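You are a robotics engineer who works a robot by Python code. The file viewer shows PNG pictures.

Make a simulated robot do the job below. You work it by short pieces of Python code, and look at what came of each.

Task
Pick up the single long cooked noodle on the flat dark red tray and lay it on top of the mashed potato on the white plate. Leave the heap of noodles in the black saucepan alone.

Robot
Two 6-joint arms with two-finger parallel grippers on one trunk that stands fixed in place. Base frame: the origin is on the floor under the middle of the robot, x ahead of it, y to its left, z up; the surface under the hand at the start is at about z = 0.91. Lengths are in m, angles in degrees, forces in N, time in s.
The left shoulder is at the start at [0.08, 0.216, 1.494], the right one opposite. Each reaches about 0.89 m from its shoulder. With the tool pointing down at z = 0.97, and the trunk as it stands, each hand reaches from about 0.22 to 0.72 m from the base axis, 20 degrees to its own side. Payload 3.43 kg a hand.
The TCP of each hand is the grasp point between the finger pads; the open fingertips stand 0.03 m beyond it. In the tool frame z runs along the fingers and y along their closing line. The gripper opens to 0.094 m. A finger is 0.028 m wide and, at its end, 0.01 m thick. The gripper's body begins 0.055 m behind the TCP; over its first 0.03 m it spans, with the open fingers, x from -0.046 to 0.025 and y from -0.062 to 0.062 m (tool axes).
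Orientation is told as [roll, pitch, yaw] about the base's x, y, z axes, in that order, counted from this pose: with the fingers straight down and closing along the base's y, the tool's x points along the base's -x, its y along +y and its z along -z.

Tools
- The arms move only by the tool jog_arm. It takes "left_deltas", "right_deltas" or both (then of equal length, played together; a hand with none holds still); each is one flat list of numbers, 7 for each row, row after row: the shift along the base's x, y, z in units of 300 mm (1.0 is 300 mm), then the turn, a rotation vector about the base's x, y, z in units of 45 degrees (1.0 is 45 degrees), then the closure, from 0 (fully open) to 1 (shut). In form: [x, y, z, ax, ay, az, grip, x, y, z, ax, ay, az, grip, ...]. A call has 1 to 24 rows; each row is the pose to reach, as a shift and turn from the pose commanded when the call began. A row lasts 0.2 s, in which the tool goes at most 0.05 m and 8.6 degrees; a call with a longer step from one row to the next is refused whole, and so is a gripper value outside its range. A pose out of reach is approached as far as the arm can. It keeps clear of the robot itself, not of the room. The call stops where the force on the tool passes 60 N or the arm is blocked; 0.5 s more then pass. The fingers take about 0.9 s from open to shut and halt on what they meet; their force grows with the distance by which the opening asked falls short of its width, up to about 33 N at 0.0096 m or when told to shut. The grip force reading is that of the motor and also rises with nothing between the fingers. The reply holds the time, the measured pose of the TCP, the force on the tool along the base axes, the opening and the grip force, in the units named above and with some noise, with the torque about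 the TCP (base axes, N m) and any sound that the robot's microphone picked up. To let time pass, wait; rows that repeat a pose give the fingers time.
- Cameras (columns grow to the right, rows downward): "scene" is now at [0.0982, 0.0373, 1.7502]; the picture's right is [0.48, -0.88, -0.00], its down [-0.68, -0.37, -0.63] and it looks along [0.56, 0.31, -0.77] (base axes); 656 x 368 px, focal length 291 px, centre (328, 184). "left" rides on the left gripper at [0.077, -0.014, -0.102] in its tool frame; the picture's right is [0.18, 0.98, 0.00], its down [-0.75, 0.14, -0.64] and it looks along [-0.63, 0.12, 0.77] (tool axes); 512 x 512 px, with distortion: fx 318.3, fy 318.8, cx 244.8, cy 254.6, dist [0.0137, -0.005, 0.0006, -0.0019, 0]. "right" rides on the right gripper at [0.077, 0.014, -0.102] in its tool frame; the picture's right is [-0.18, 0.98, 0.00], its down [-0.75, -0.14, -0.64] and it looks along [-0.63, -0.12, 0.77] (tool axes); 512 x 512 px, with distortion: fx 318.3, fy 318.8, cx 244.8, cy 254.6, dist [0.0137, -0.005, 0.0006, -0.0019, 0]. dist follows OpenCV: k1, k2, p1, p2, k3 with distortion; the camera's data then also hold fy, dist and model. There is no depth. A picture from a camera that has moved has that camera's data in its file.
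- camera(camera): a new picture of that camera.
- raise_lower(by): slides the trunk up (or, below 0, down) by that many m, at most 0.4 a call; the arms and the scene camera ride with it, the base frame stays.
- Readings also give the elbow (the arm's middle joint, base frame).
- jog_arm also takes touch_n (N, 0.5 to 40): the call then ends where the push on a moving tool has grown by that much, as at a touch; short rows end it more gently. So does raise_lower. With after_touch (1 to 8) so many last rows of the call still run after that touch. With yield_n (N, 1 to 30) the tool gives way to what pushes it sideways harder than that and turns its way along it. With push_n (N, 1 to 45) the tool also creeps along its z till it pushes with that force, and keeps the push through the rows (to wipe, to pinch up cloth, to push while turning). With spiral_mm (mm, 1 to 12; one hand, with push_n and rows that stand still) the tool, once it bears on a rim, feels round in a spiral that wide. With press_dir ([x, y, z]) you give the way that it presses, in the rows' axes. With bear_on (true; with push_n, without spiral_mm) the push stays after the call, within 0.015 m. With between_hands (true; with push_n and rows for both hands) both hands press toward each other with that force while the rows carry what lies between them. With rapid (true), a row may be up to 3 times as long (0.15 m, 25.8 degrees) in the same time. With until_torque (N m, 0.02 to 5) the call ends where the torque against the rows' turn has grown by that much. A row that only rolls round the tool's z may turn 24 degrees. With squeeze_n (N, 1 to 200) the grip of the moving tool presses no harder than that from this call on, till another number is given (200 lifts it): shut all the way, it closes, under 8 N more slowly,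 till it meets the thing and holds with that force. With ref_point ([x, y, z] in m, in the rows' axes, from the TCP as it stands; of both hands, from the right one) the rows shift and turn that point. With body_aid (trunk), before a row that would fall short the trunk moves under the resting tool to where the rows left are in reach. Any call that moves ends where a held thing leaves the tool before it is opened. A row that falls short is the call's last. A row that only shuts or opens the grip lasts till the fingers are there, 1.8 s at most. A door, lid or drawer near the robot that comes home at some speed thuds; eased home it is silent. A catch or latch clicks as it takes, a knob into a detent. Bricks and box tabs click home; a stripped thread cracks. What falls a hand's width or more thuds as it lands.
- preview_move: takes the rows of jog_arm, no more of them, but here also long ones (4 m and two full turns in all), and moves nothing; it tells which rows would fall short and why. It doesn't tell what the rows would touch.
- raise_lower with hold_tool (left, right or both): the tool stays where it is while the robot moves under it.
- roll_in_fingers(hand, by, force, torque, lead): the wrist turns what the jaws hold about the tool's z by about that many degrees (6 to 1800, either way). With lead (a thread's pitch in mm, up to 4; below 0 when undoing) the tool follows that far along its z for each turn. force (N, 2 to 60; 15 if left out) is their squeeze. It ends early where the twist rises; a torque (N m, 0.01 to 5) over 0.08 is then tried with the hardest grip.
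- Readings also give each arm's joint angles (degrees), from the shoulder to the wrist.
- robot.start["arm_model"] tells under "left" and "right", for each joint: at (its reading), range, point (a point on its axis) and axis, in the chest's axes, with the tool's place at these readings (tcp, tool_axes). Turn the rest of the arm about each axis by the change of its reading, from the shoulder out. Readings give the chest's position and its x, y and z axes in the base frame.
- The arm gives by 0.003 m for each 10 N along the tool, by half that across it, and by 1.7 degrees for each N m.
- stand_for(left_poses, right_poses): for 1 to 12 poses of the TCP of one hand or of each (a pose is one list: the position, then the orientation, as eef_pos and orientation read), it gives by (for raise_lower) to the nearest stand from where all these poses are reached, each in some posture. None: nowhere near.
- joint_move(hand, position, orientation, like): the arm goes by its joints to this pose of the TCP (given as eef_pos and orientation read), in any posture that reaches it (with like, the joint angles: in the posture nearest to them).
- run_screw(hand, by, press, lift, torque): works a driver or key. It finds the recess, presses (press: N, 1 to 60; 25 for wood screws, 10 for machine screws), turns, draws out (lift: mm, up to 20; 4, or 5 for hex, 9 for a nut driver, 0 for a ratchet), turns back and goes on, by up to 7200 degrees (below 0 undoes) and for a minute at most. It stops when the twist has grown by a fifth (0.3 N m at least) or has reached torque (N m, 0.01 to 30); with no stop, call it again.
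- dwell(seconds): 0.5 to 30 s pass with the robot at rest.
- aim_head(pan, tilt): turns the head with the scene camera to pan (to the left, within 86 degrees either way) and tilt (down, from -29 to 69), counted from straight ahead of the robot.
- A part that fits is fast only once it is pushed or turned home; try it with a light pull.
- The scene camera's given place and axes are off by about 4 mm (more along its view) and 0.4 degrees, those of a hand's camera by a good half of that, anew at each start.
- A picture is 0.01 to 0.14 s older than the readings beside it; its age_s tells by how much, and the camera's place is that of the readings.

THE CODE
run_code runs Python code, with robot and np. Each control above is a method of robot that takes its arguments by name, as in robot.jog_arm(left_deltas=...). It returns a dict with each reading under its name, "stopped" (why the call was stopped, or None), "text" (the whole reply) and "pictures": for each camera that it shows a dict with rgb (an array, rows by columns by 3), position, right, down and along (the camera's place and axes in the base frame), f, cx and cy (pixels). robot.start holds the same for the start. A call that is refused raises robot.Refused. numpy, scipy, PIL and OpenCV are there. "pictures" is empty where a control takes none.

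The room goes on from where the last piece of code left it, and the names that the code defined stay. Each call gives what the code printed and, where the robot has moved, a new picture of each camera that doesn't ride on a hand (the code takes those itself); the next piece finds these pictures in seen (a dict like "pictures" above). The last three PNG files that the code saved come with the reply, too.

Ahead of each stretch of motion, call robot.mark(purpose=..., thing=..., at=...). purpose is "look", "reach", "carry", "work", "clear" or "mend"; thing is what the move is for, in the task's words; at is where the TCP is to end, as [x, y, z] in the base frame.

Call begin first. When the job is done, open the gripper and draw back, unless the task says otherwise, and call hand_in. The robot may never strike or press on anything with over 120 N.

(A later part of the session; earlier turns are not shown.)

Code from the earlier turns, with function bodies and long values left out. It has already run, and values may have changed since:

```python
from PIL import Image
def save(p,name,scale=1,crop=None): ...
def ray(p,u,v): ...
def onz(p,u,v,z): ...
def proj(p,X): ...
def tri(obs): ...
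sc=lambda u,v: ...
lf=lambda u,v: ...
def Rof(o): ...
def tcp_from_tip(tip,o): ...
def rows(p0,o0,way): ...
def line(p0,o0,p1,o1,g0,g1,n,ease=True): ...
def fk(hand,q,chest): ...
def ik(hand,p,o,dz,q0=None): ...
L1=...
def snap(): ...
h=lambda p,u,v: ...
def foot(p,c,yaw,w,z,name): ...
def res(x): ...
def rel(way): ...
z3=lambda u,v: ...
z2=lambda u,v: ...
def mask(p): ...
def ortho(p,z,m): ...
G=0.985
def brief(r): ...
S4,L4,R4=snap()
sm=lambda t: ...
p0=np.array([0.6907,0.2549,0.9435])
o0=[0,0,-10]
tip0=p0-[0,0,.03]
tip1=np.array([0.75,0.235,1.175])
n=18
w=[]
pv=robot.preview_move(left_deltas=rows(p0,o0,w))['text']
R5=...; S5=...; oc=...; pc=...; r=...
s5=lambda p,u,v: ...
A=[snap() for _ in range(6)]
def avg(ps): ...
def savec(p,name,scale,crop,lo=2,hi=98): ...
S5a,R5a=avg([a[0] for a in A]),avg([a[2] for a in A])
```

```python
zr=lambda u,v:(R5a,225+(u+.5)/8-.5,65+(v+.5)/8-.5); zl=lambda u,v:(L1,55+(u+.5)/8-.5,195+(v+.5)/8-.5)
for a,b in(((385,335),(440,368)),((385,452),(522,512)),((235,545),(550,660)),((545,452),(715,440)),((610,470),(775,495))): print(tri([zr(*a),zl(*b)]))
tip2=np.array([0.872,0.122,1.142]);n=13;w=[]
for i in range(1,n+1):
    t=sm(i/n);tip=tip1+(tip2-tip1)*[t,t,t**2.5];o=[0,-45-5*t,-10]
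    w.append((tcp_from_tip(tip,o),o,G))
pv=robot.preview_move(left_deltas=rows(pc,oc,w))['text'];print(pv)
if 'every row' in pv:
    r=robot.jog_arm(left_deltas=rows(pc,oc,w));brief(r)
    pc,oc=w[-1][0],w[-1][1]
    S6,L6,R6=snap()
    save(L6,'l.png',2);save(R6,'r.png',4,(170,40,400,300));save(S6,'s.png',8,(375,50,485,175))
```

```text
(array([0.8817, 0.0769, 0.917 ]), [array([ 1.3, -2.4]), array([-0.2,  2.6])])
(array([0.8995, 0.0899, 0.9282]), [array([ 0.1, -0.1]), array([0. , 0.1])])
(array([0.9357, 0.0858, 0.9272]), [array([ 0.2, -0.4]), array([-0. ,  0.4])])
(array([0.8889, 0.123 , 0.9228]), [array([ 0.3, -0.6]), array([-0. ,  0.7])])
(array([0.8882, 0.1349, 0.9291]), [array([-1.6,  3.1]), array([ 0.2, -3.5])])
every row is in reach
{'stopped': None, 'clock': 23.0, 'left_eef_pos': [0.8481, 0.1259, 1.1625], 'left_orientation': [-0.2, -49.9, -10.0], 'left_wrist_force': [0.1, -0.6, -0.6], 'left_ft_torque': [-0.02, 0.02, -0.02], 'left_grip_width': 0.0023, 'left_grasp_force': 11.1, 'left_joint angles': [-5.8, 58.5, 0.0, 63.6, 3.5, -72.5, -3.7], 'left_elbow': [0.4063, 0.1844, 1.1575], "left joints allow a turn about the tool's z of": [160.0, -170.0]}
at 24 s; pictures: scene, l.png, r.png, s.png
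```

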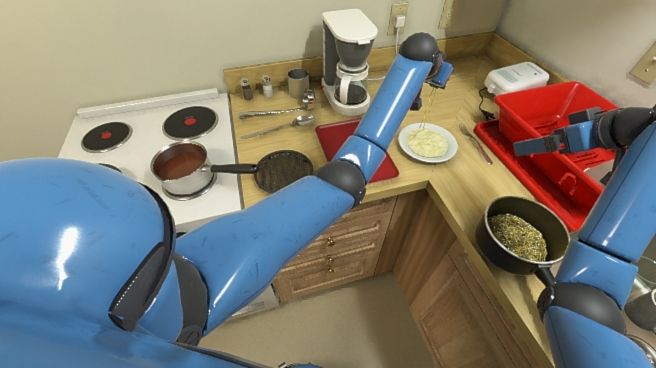

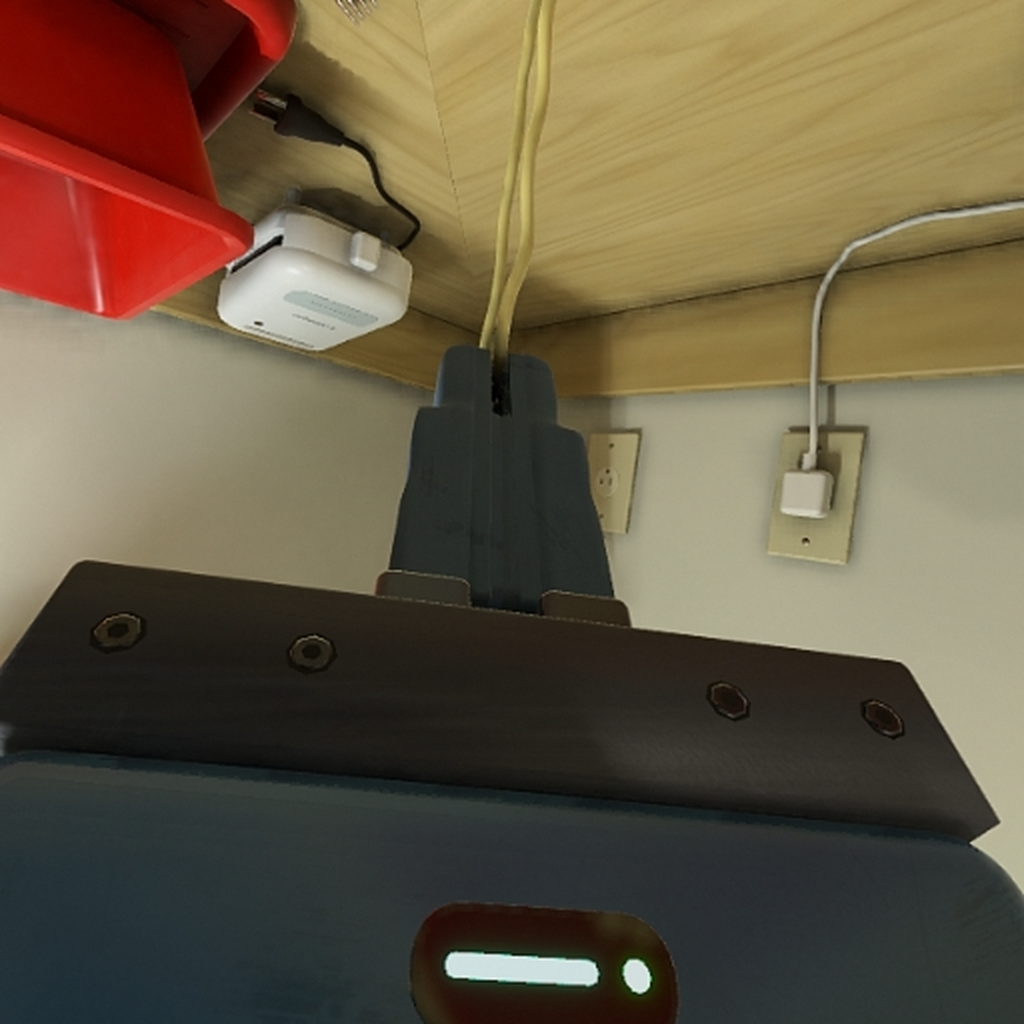

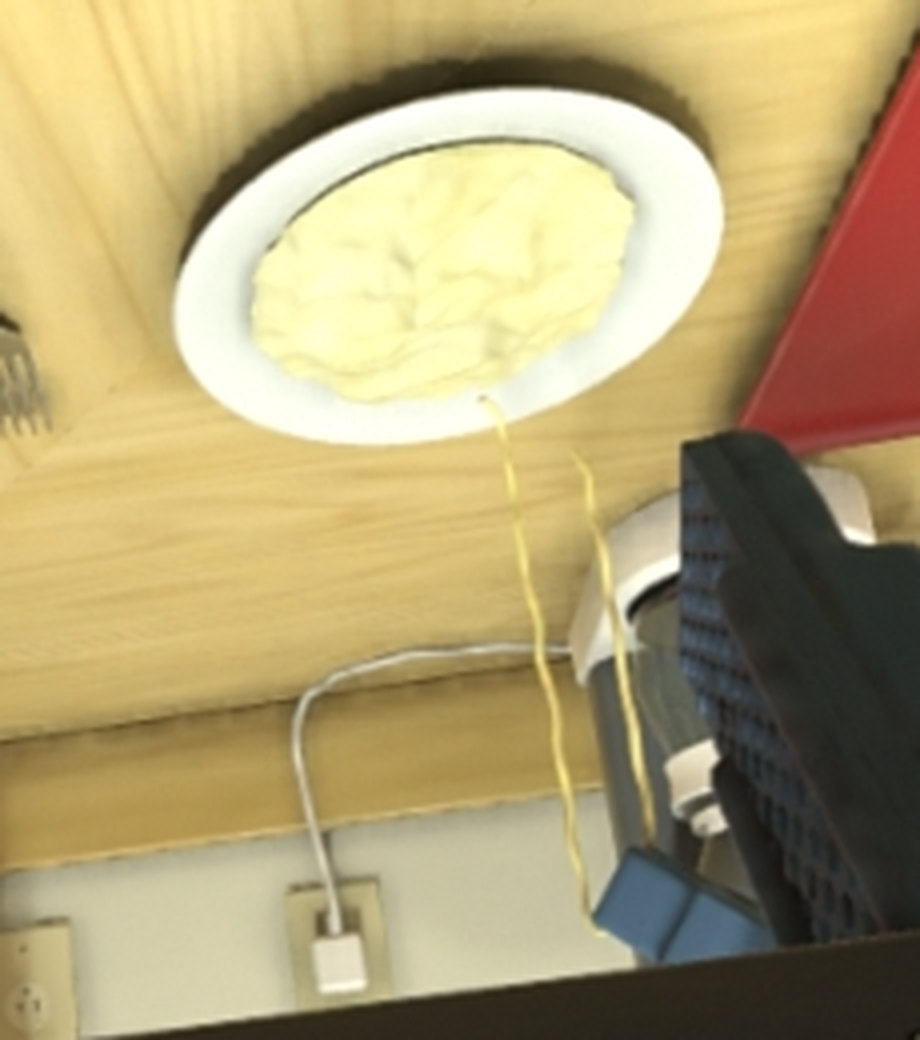

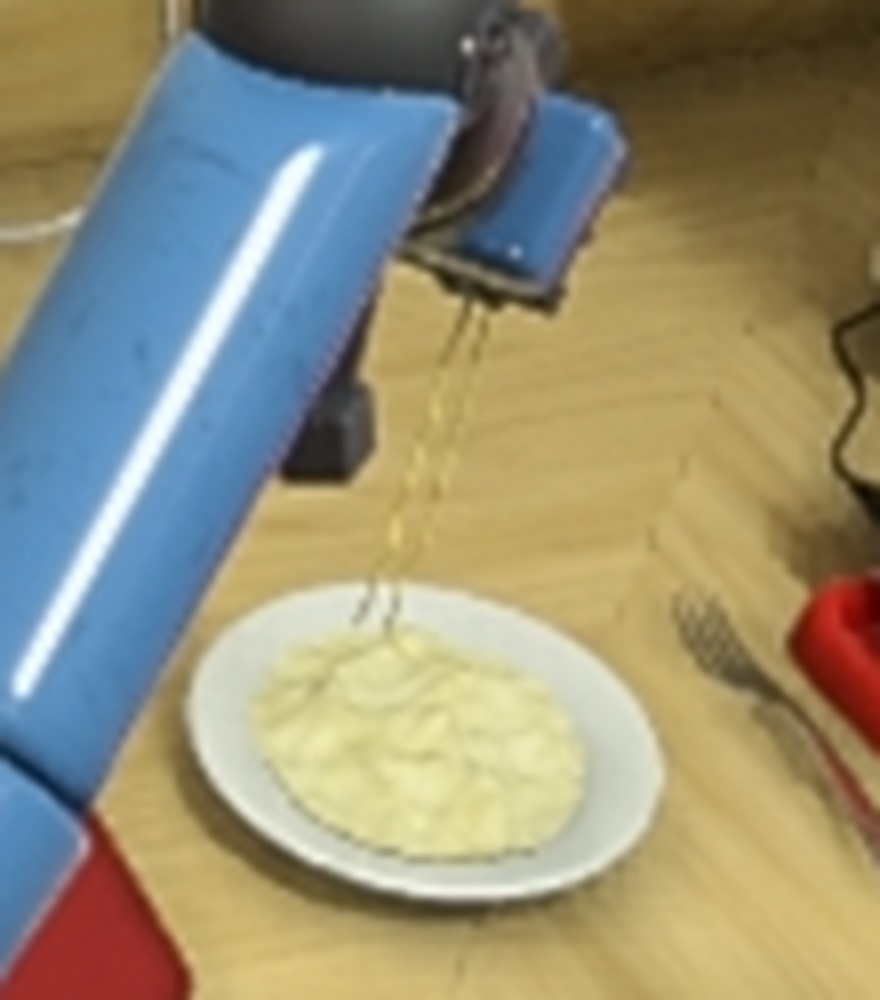

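```python
c=np.array([0.879,0.093]);o=[0,-50,-10]
tips=[[0.872,0.122,1.138],[0.872,0.122,1.129],[0.872,0.122,1.119],[0.873,0.122,1.110]]
for k in range(1,15):
    th=np.radians(102-k*192/14)
    tips.append([c[0]+0.027*np.cos(th),c[1]+(0.030 if th>0 else 0.038)*np.sin(th),1.110-k*0.085/14])
w=[(tcp_from_tip(t,o),o,G) for t in tips]
pv=robot.preview_move(left_deltas=rows(pc,oc,w))['text'];print(pv)
def show():
    global Sx,Lx,Rx
    Sx,Lx,Rx=snap()
    save(Lx,'l.png',2);save(Rx,'r.png',5,(190,40,390,220));save(Sx,'s.png',10,(380,85,475,175))
if 'every row' in pv:
    r=robot.jog_arm(left_deltas=rows(pc,oc,w));brief(r)
    pc,oc=w[-1][0],w[-1][1];show()
```

```text
every row is in reach
{'stopped': None, 'clock': 28.1, 'left_eef_pos': [0.8563, 0.0588, 1.045], 'left_orientation': [-0.2, -49.8, -9.9], 'left_wrist_force': [-0.2, 0.5, -0.1], 'left_ft_torque': [0.0, -0.02, 0.0], 'left_grip_width': 0.0023, 'left_grasp_force': 10.8, 'left_joint angles': [-11.7, 55.0, 0.0, 48.9, -1.6, -54.2, 2.1], 'left_elbow': [0.3911, 0.1533, 1.1401], "left joints allow a turn about the tool's z of": [170.0, -170.0]}
at 29 s; pictures: scene, l.png, r.png, s.png
```

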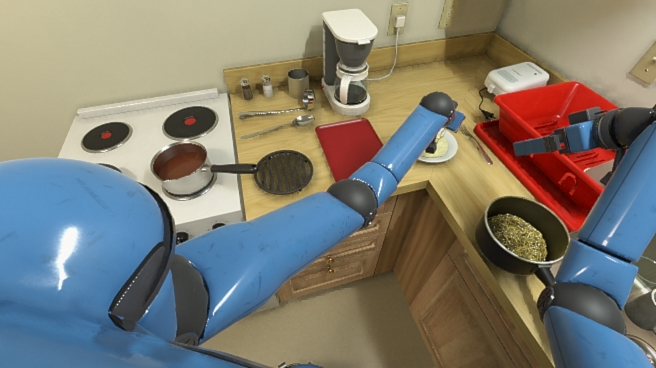

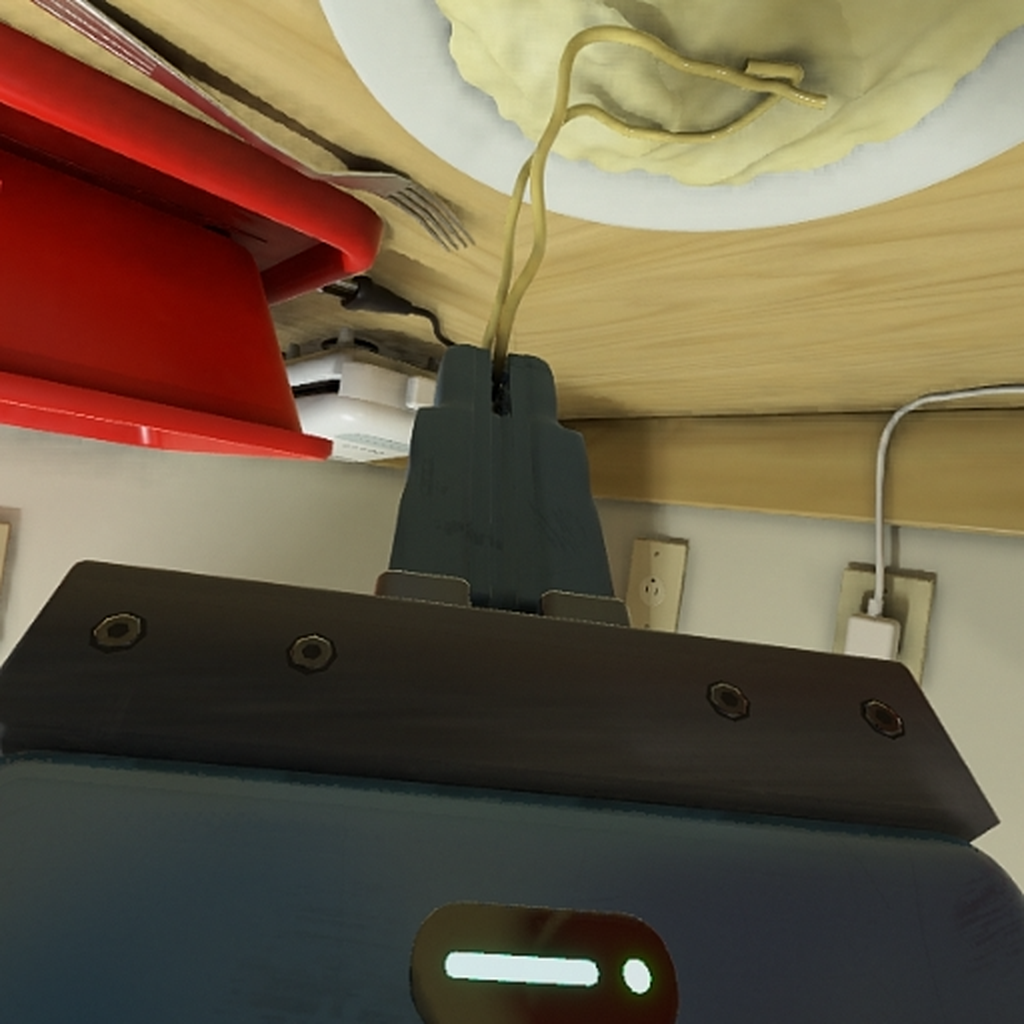

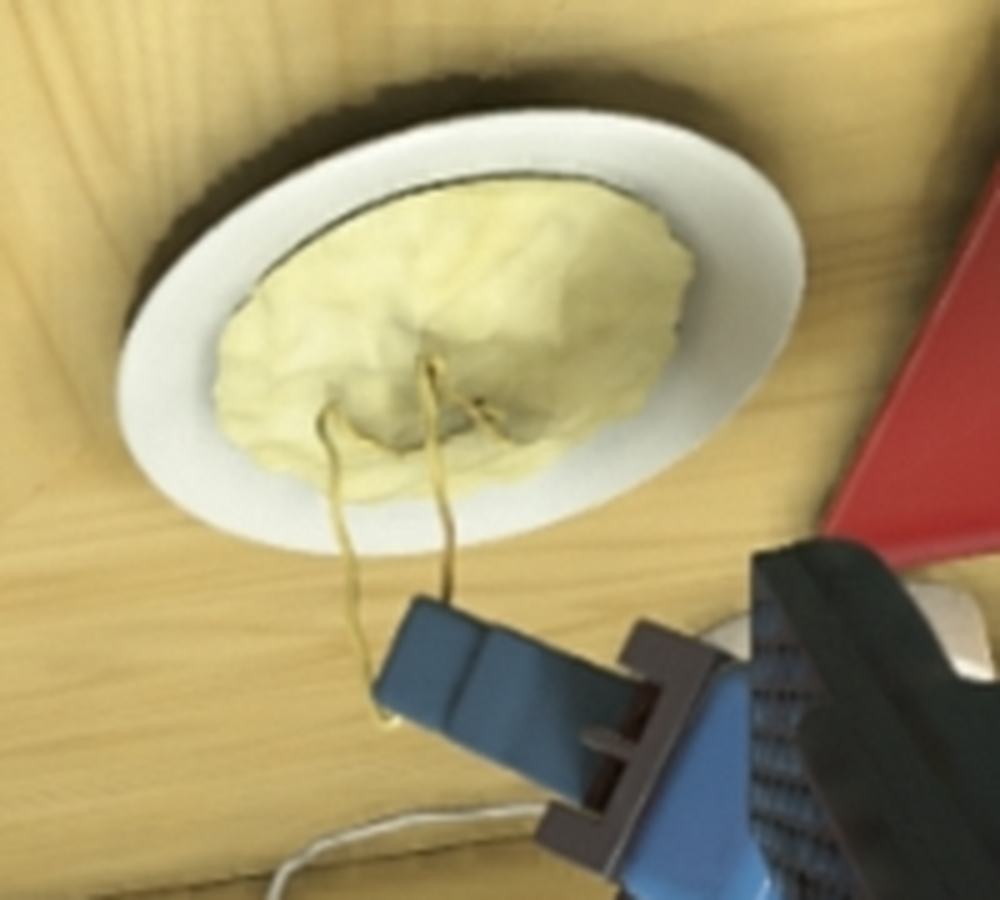

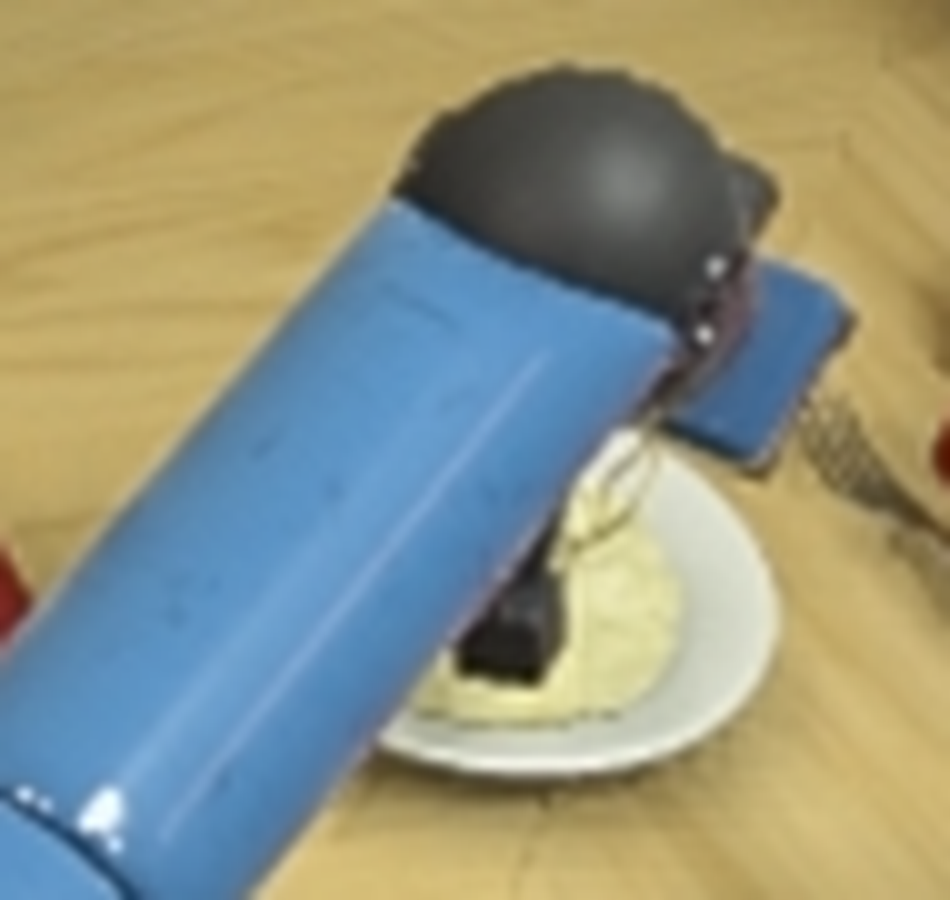

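```python
r5=lambda u,v:(Rx,190+(u+.5)/5-.5,40+(v+.5)/5-.5)
print('near end',tri([h(Lx,825,103),r5(517,442)]),'far apex',tri([h(Lx,680,137),r5(402,447)]),'cross',tri([h(Lx,780,90),r5(485,422)]))
print('near bend',tri([h(Lx,600,34),r5(432,357)]),'far bend',tri([h(Lx,585,110),r5(330,405)]))
print(Lx['position'],proj(Rx,Lx['position'])*2,proj(Rx,Lx['position']-[0,0,.03])*2,(proj(Sx,Lx['position'])-[380,85])*10)
save(Rx,'r.png',2)
```

```text
near end (array([0.8948, 0.1271, 0.9323]), [array([ 0.3, -3.6]), array([-0.1,  1.1])]) far apex (array([0.9114, 0.0944, 0.9346]), [array([-0. , -3.1]), array([-0.1,  1.1])]) cross (array([0.8969, 0.1161, 0.9282]), [array([ 0.3, -4.2]), array([-0.1,  1.4])])
near bend (array([0.8729, 0.0675, 0.9379]), [array([ 0. , -3.3]), array([-0.2,  1. ])]) far bend (array([0.9113, 0.0666, 0.9299]), [array([-0.1, -2.9]), array([-0.1,  1.1])])
[0.7296 0.0662 1.0514] [802.387  271.4323] [788.9176 213.4368] [546.9856 571.7783]
at 29 s; pictures: r.png
```

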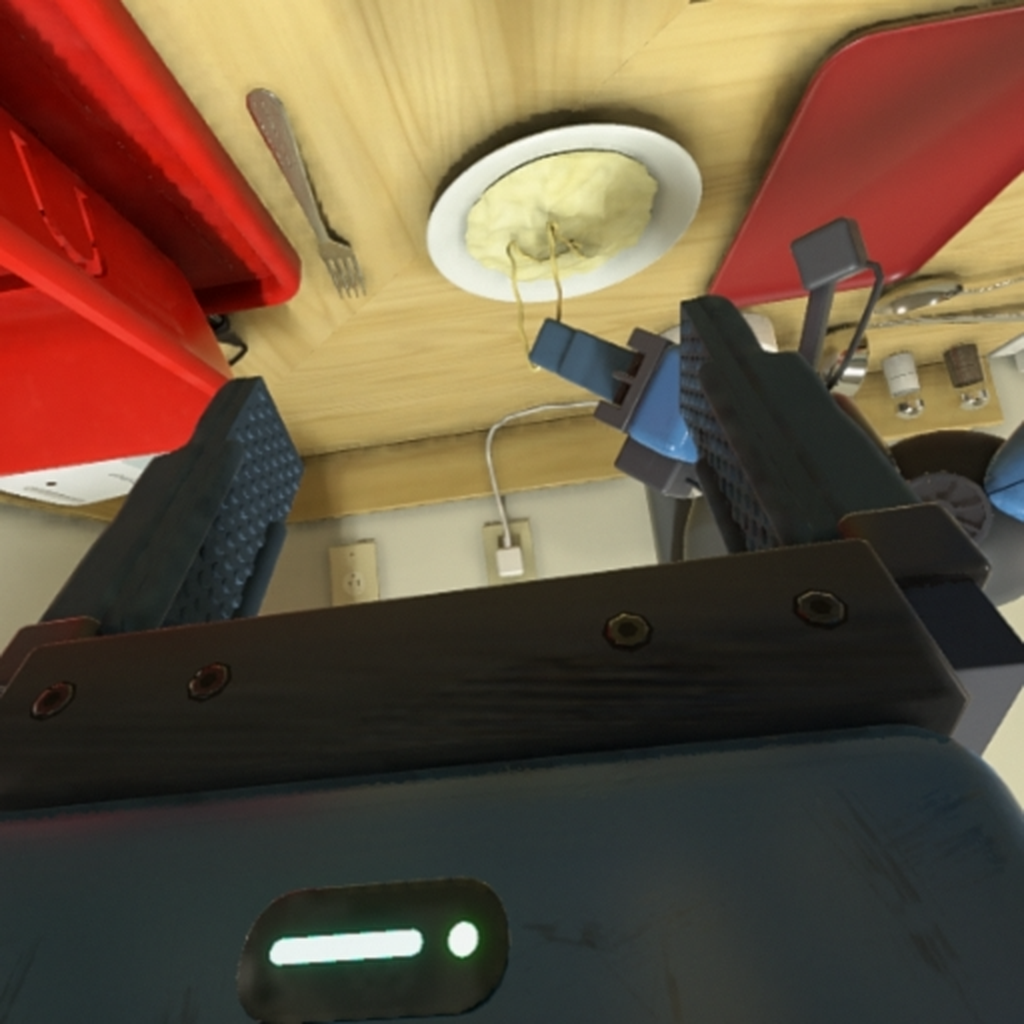

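```python
w=[];n=13
for k in range(1,n+1):
    t=k/n;t=0.6*t+0.4*sm(t)
    th=np.radians(-90-t*115);o=[0,-50+6*t,-10]
    tip=[c[0]+0.025*np.cos(th),c[1]+(0.030 if np.sin(th)>0 else 0.038)*np.sin(th),1.025-0.075*t]
    w.append((tcp_from_tip(tip,o),o,G))
print(tip)
pv=robot.preview_move(left_deltas=rows(pc,oc,w))['text'];print(pv)
if 'every row' in pv:
    robot.mark(purpose='carry',thing='single long cooked noodle',at=[float(a) for a in w[-1][0]])
    r=robot.jog_arm(left_deltas=rows(pc,oc,w));brief(r)
    pc,oc=w[-1][0],w[-1][1];show()
```

```text
[np.float64(0.8563423053240837), np.float64(0.10567854785222097), 0.95]
every row is in reach
{'stopped': None, 'clock': 31.7, 'left_eef_pos': [0.8367, 0.108, 0.9724], 'left_orientation': [0.2, -44.1, -10.1], 'left_wrist_force': [-0.4, 0.4, -0.5], 'left_ft_torque': [-0.01, -0.02, -0.03], 'left_grip_width': 0.0023, 'left_grasp_force': 10.6, 'left_joint angles': [-7.6, 49.9, 0.0, 48.6, 2.1, -54.4, -3.0], 'left_elbow': [0.3797, 0.174, 1.1053], "left joints allow a turn about the tool's z of": [170.0, -170.0]}
at 32 s; pictures: scene, l.png, r.png, s.png
```

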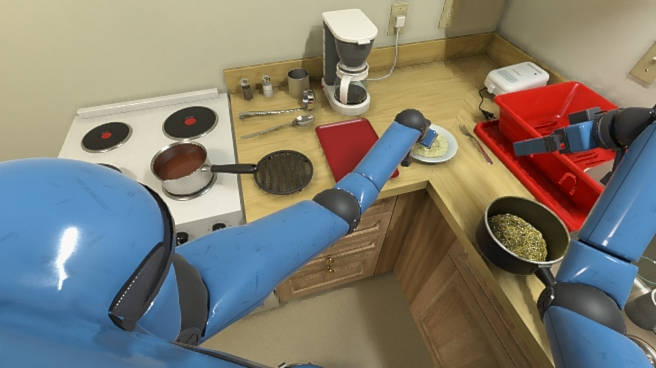

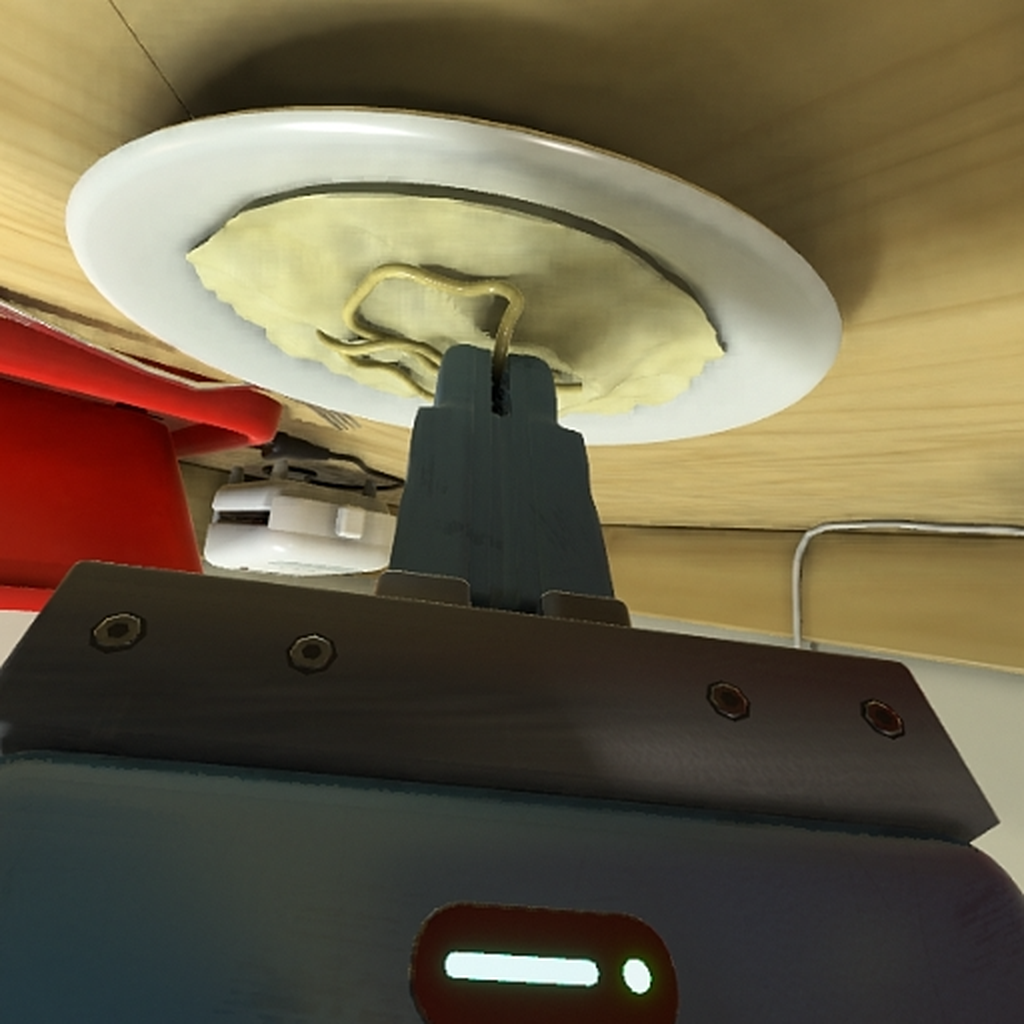

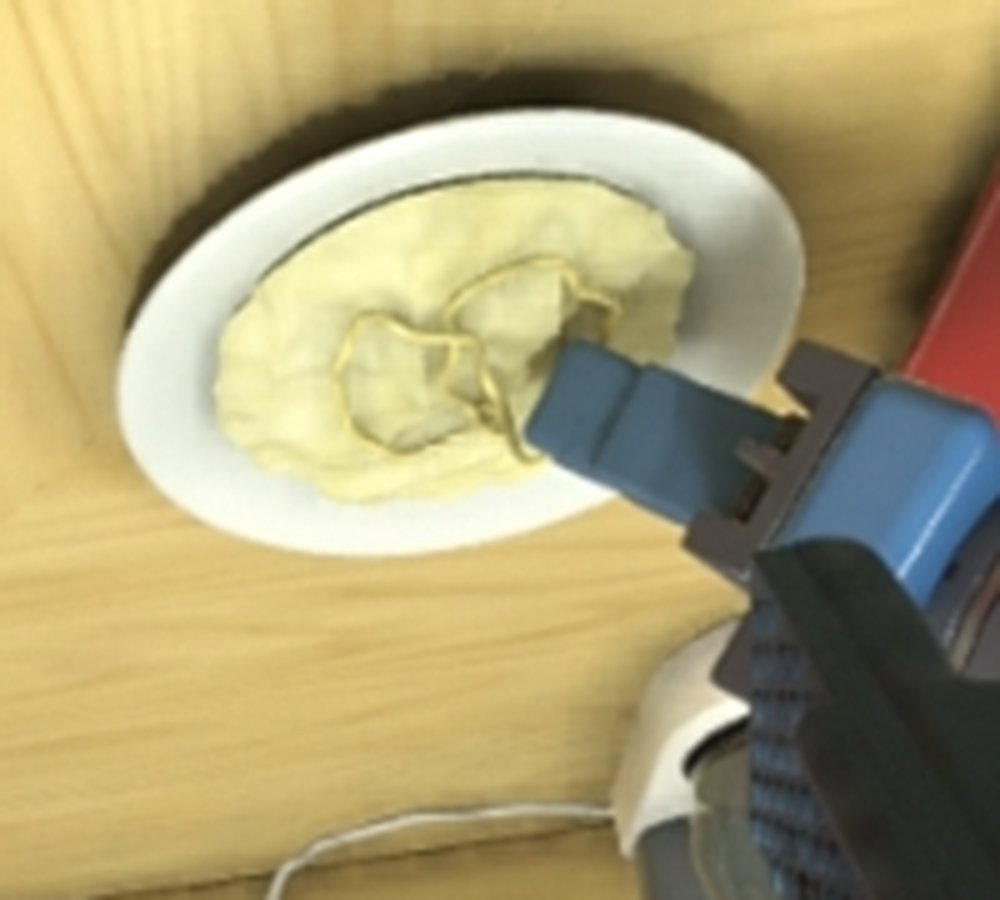

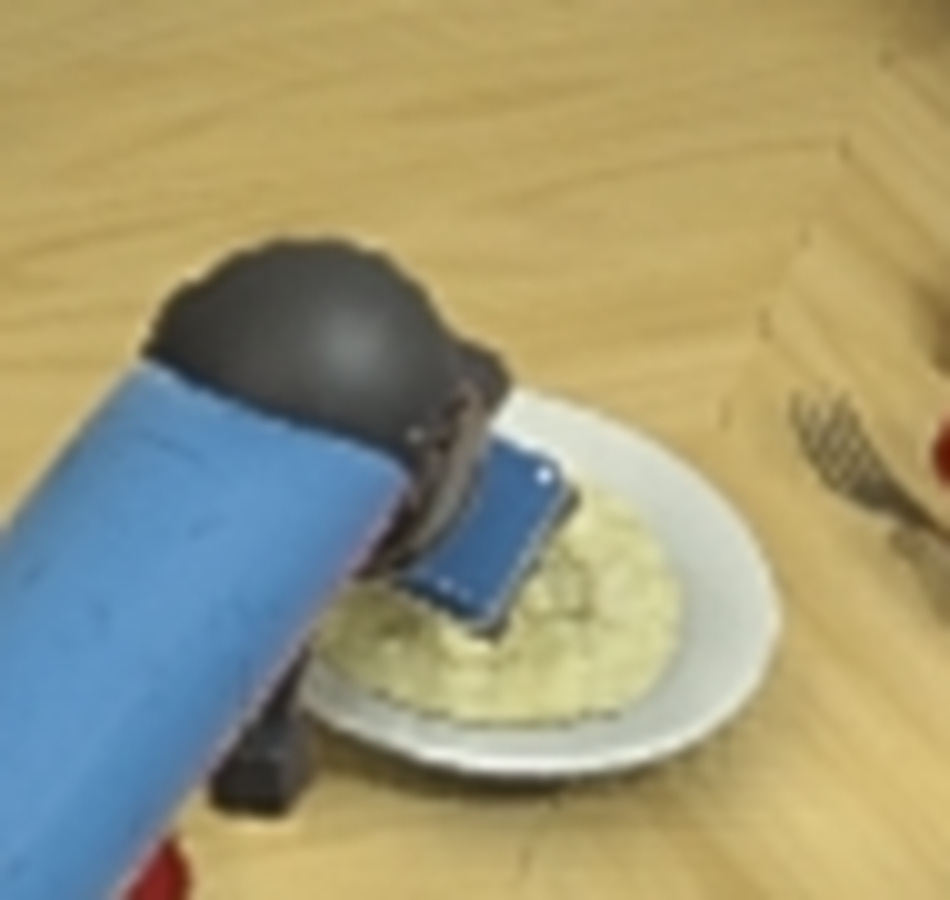

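```python
robot.mark(purpose='clear',thing='single long cooked noodle',at=[0.73,0.19,1.11])
r=robot.jog_arm(left_deltas=rel([([0,0,0],[0,0,0],0.4)]));brief(r);show()
```

```text
{'stopped': None, 'clock': 32.7, 'left_eef_pos': [0.8363, 0.109, 0.9723], 'left_orientation': [0.2, -44.1, -10.1], 'left_wrist_force': [-0.1, -0.1, 1.0], 'left_mean force': [0.02, 0.23, -0.11], 'left_ft_torque': [0.0, 0.03, -0.01], 'left_grip_width': 0.0562, 'left_grasp_force': 0.0, 'left_joint angles': [-7.6, 49.8, 0.0, 48.8, 2.1, -54.6, -3.0], 'left_elbow': [0.3791, 0.1759, 1.1103], "left joints allow a turn about the tool's z of": [170.0, -170.0]}
at 33 s; pictures: scene, l.png, r.png, s.png
```

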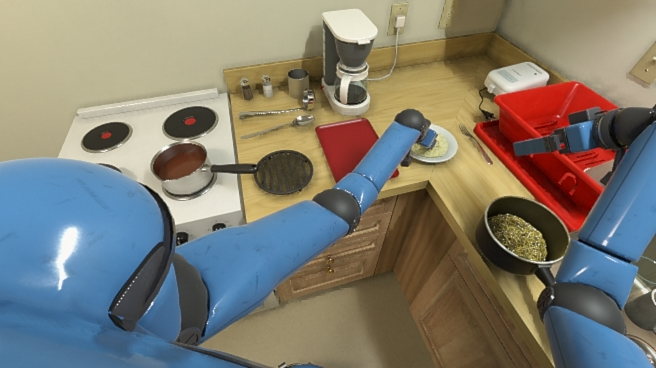

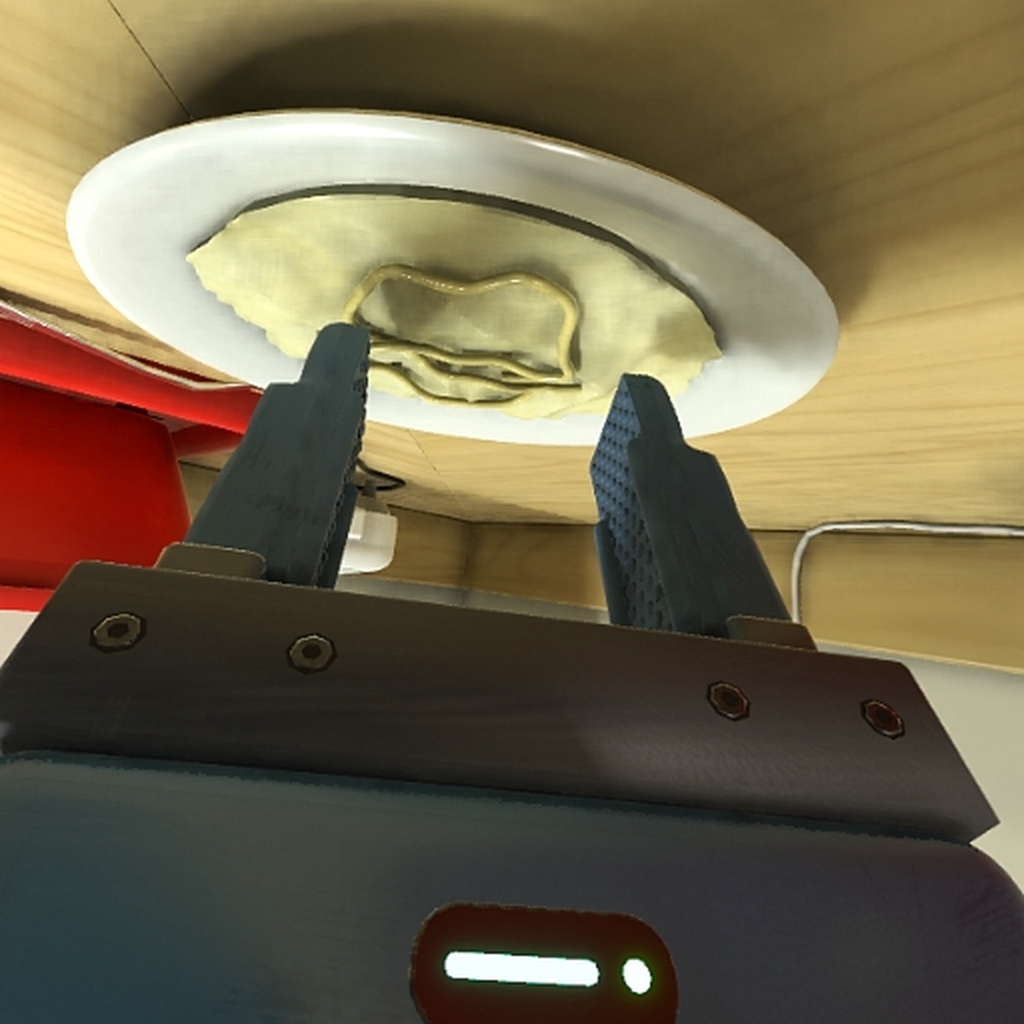

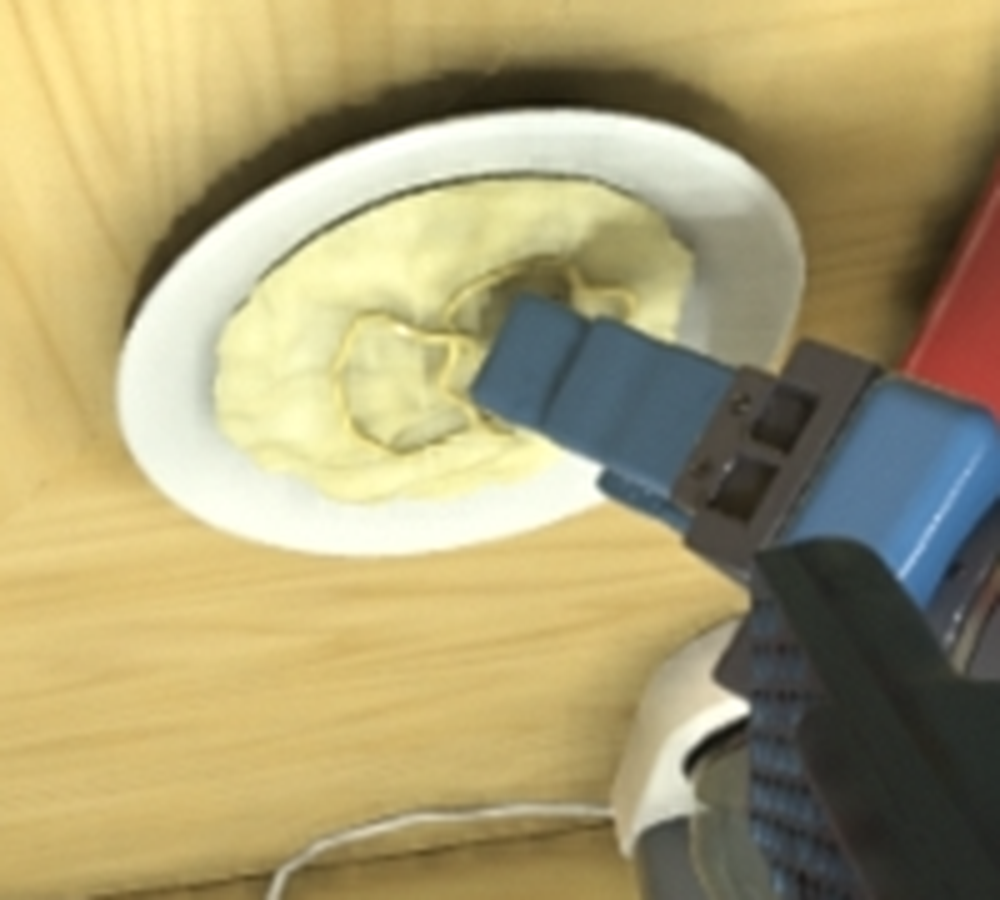

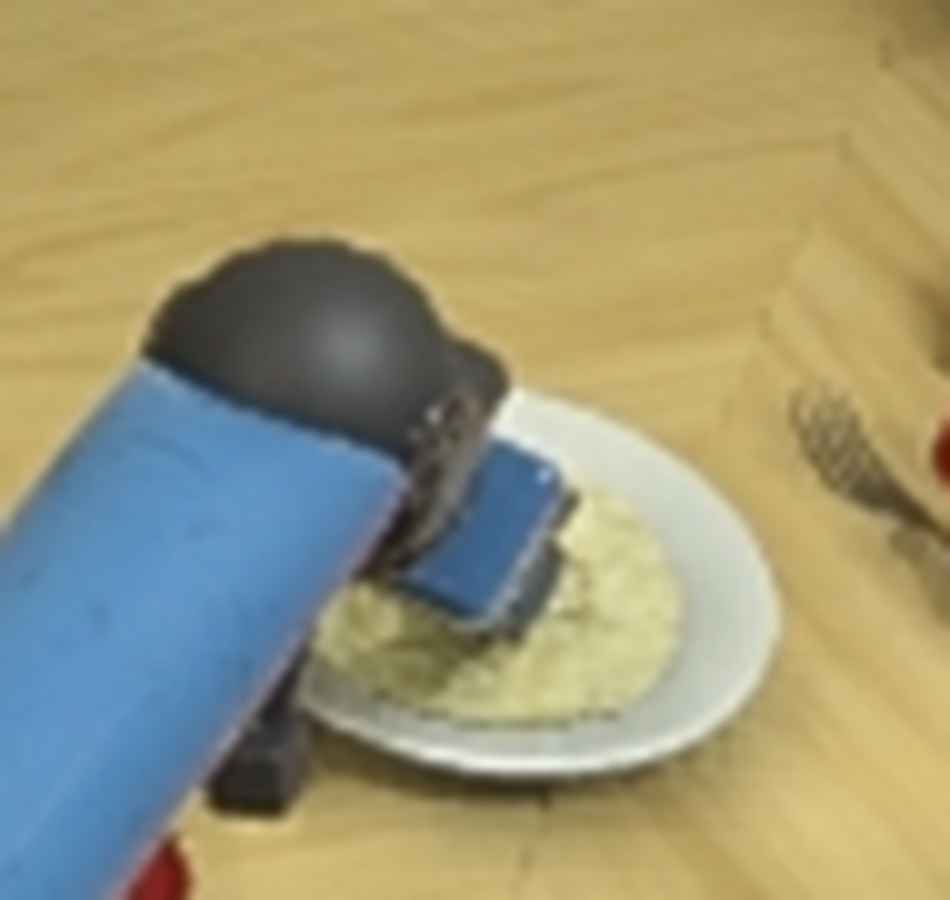

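```python
pe=np.array([0.73,0.19,1.11]);w=[];n=9
for i in range(1,n+1):
    t=sm(i/n);w.append((pc+(pe-pc)*[t**1.3,t**1.6,t],[0,-44+12*t,-10],0.4*(1-min(1,i/5))))
pv=robot.preview_move(left_deltas=rows(pc,oc,w))['text'];print(pv)
if 'every row' in pv:
    r=robot.jog_arm(left_deltas=rows(pc,oc,w));brief(r)
    pc,oc=w[-1][0],w[-1][1];show()
```

```text
every row is in reach
{'stopped': None, 'clock': 35.0, 'left_eef_pos': [0.7304, 0.189, 1.1099], 'left_orientation': [0.0, -32.1, -10.0], 'left_wrist_force': [-0.3, -0.7, -0.4], 'left_ft_torque': [0.01, -0.06, -0.05], 'left_grip_width': 0.094, 'left_grasp_force': 0.0, 'left_joint angles': [-0.6, 46.3, 0.0, 87.4, 5.2, -102.0, -6.9], 'left_elbow': [0.3663, 0.2119, 1.0906], "left joints allow a turn about the tool's z of": [160.0, -180.0]}
at 35 s; pictures: scene, l.png, r.png, s.png
```

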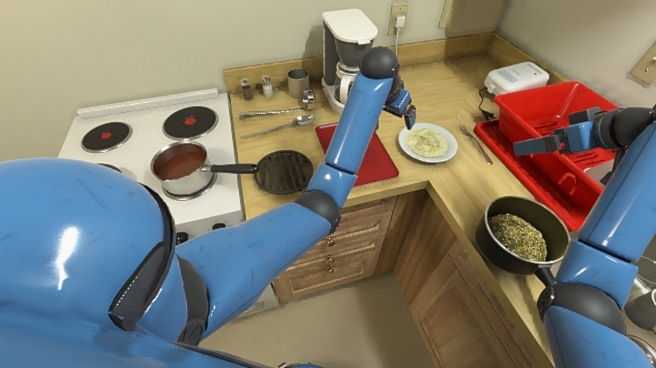

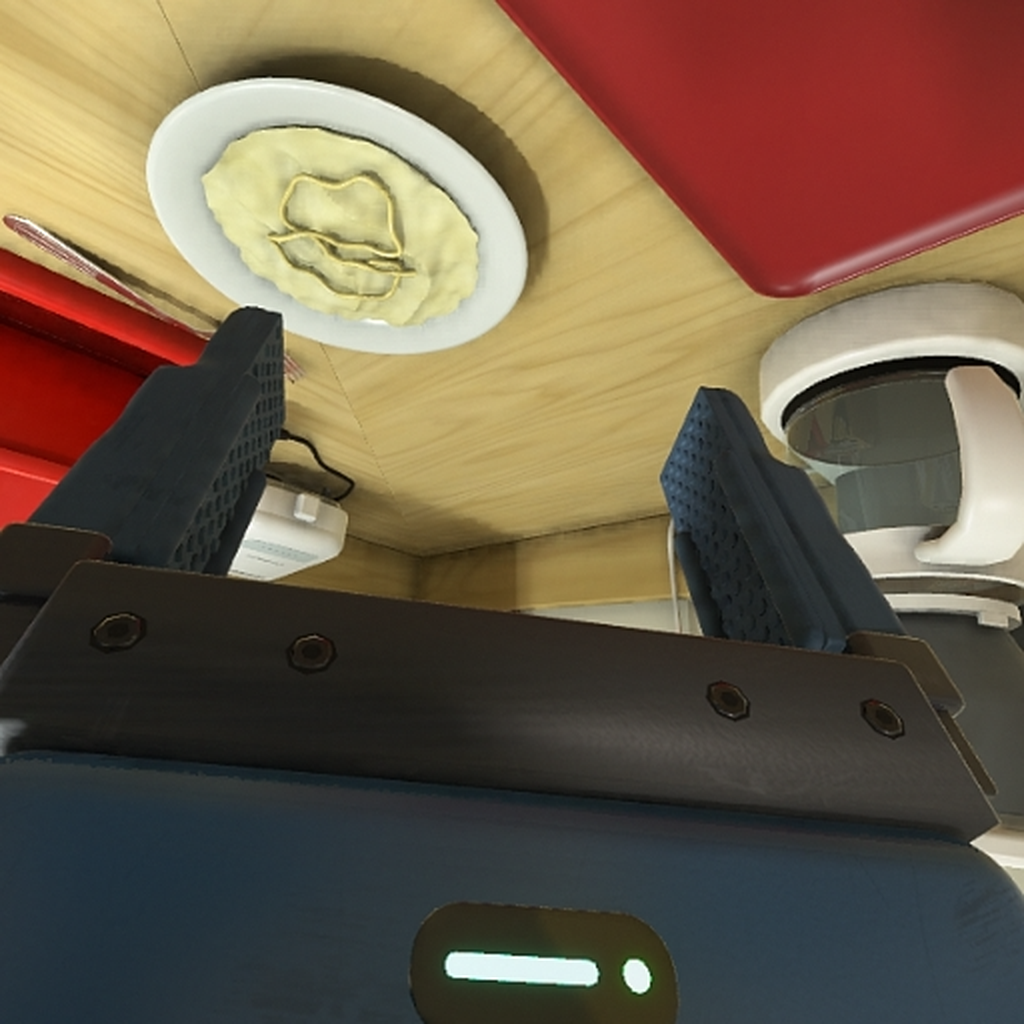

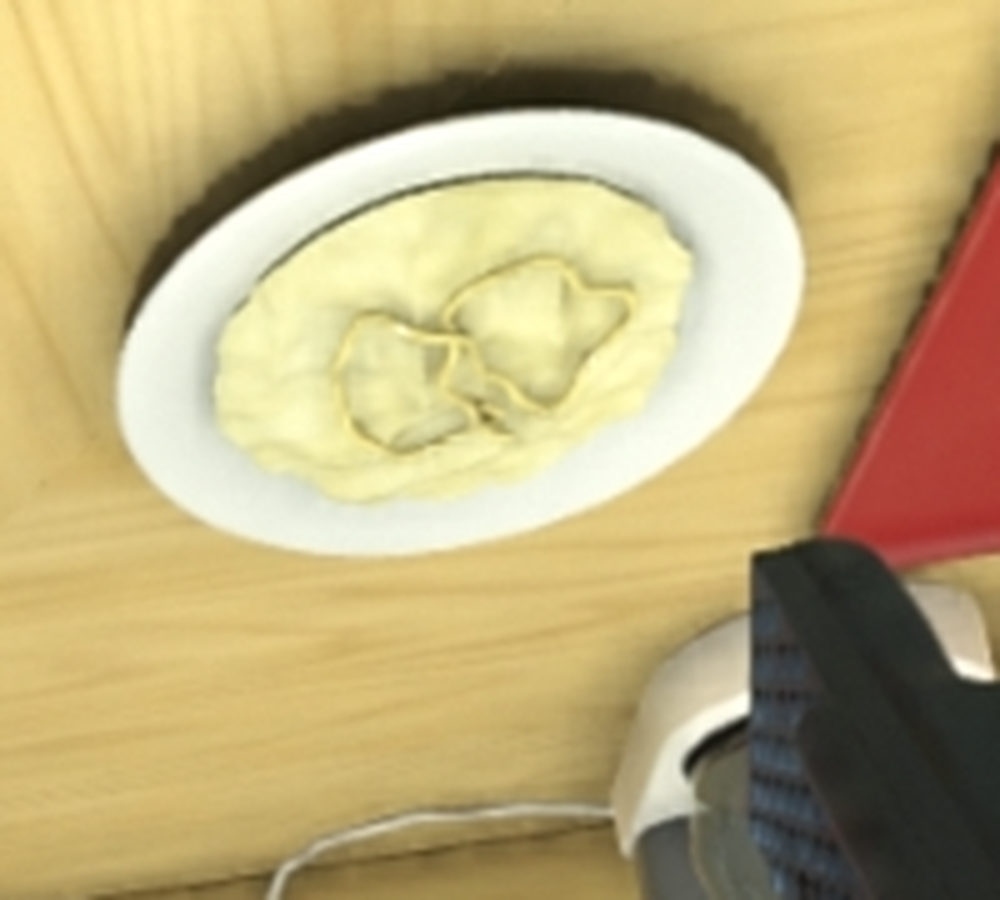

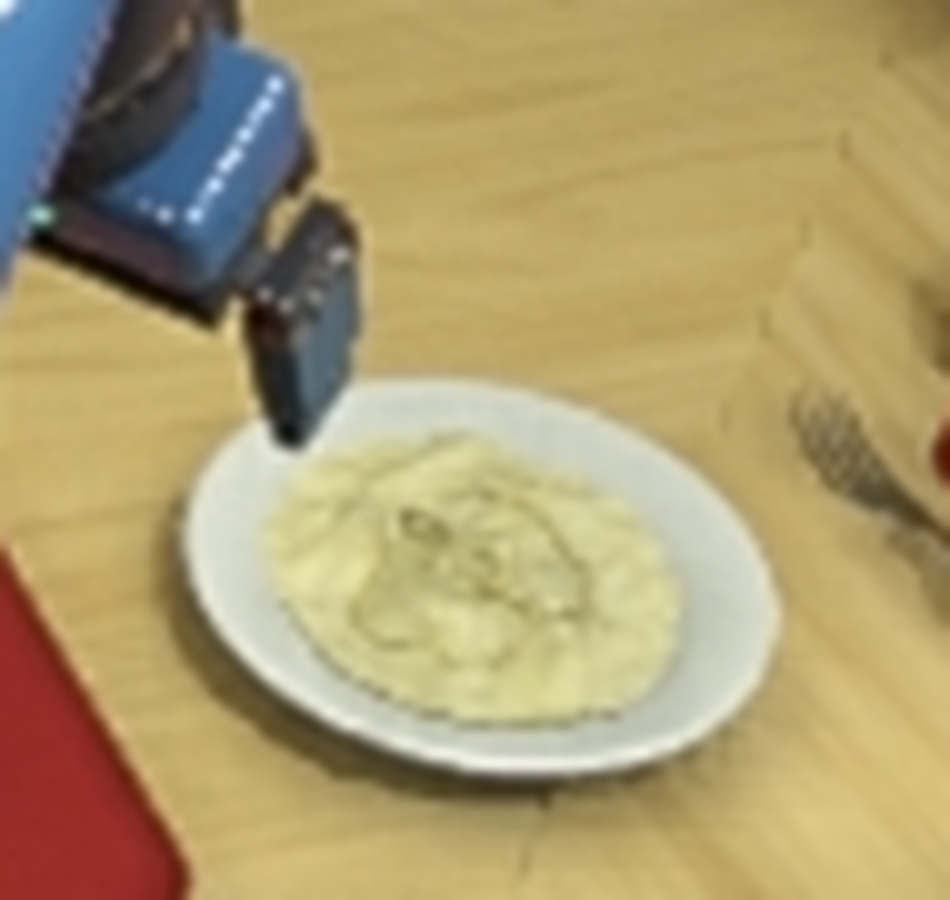

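Request:
hand_in()

```text
Handed in.
```

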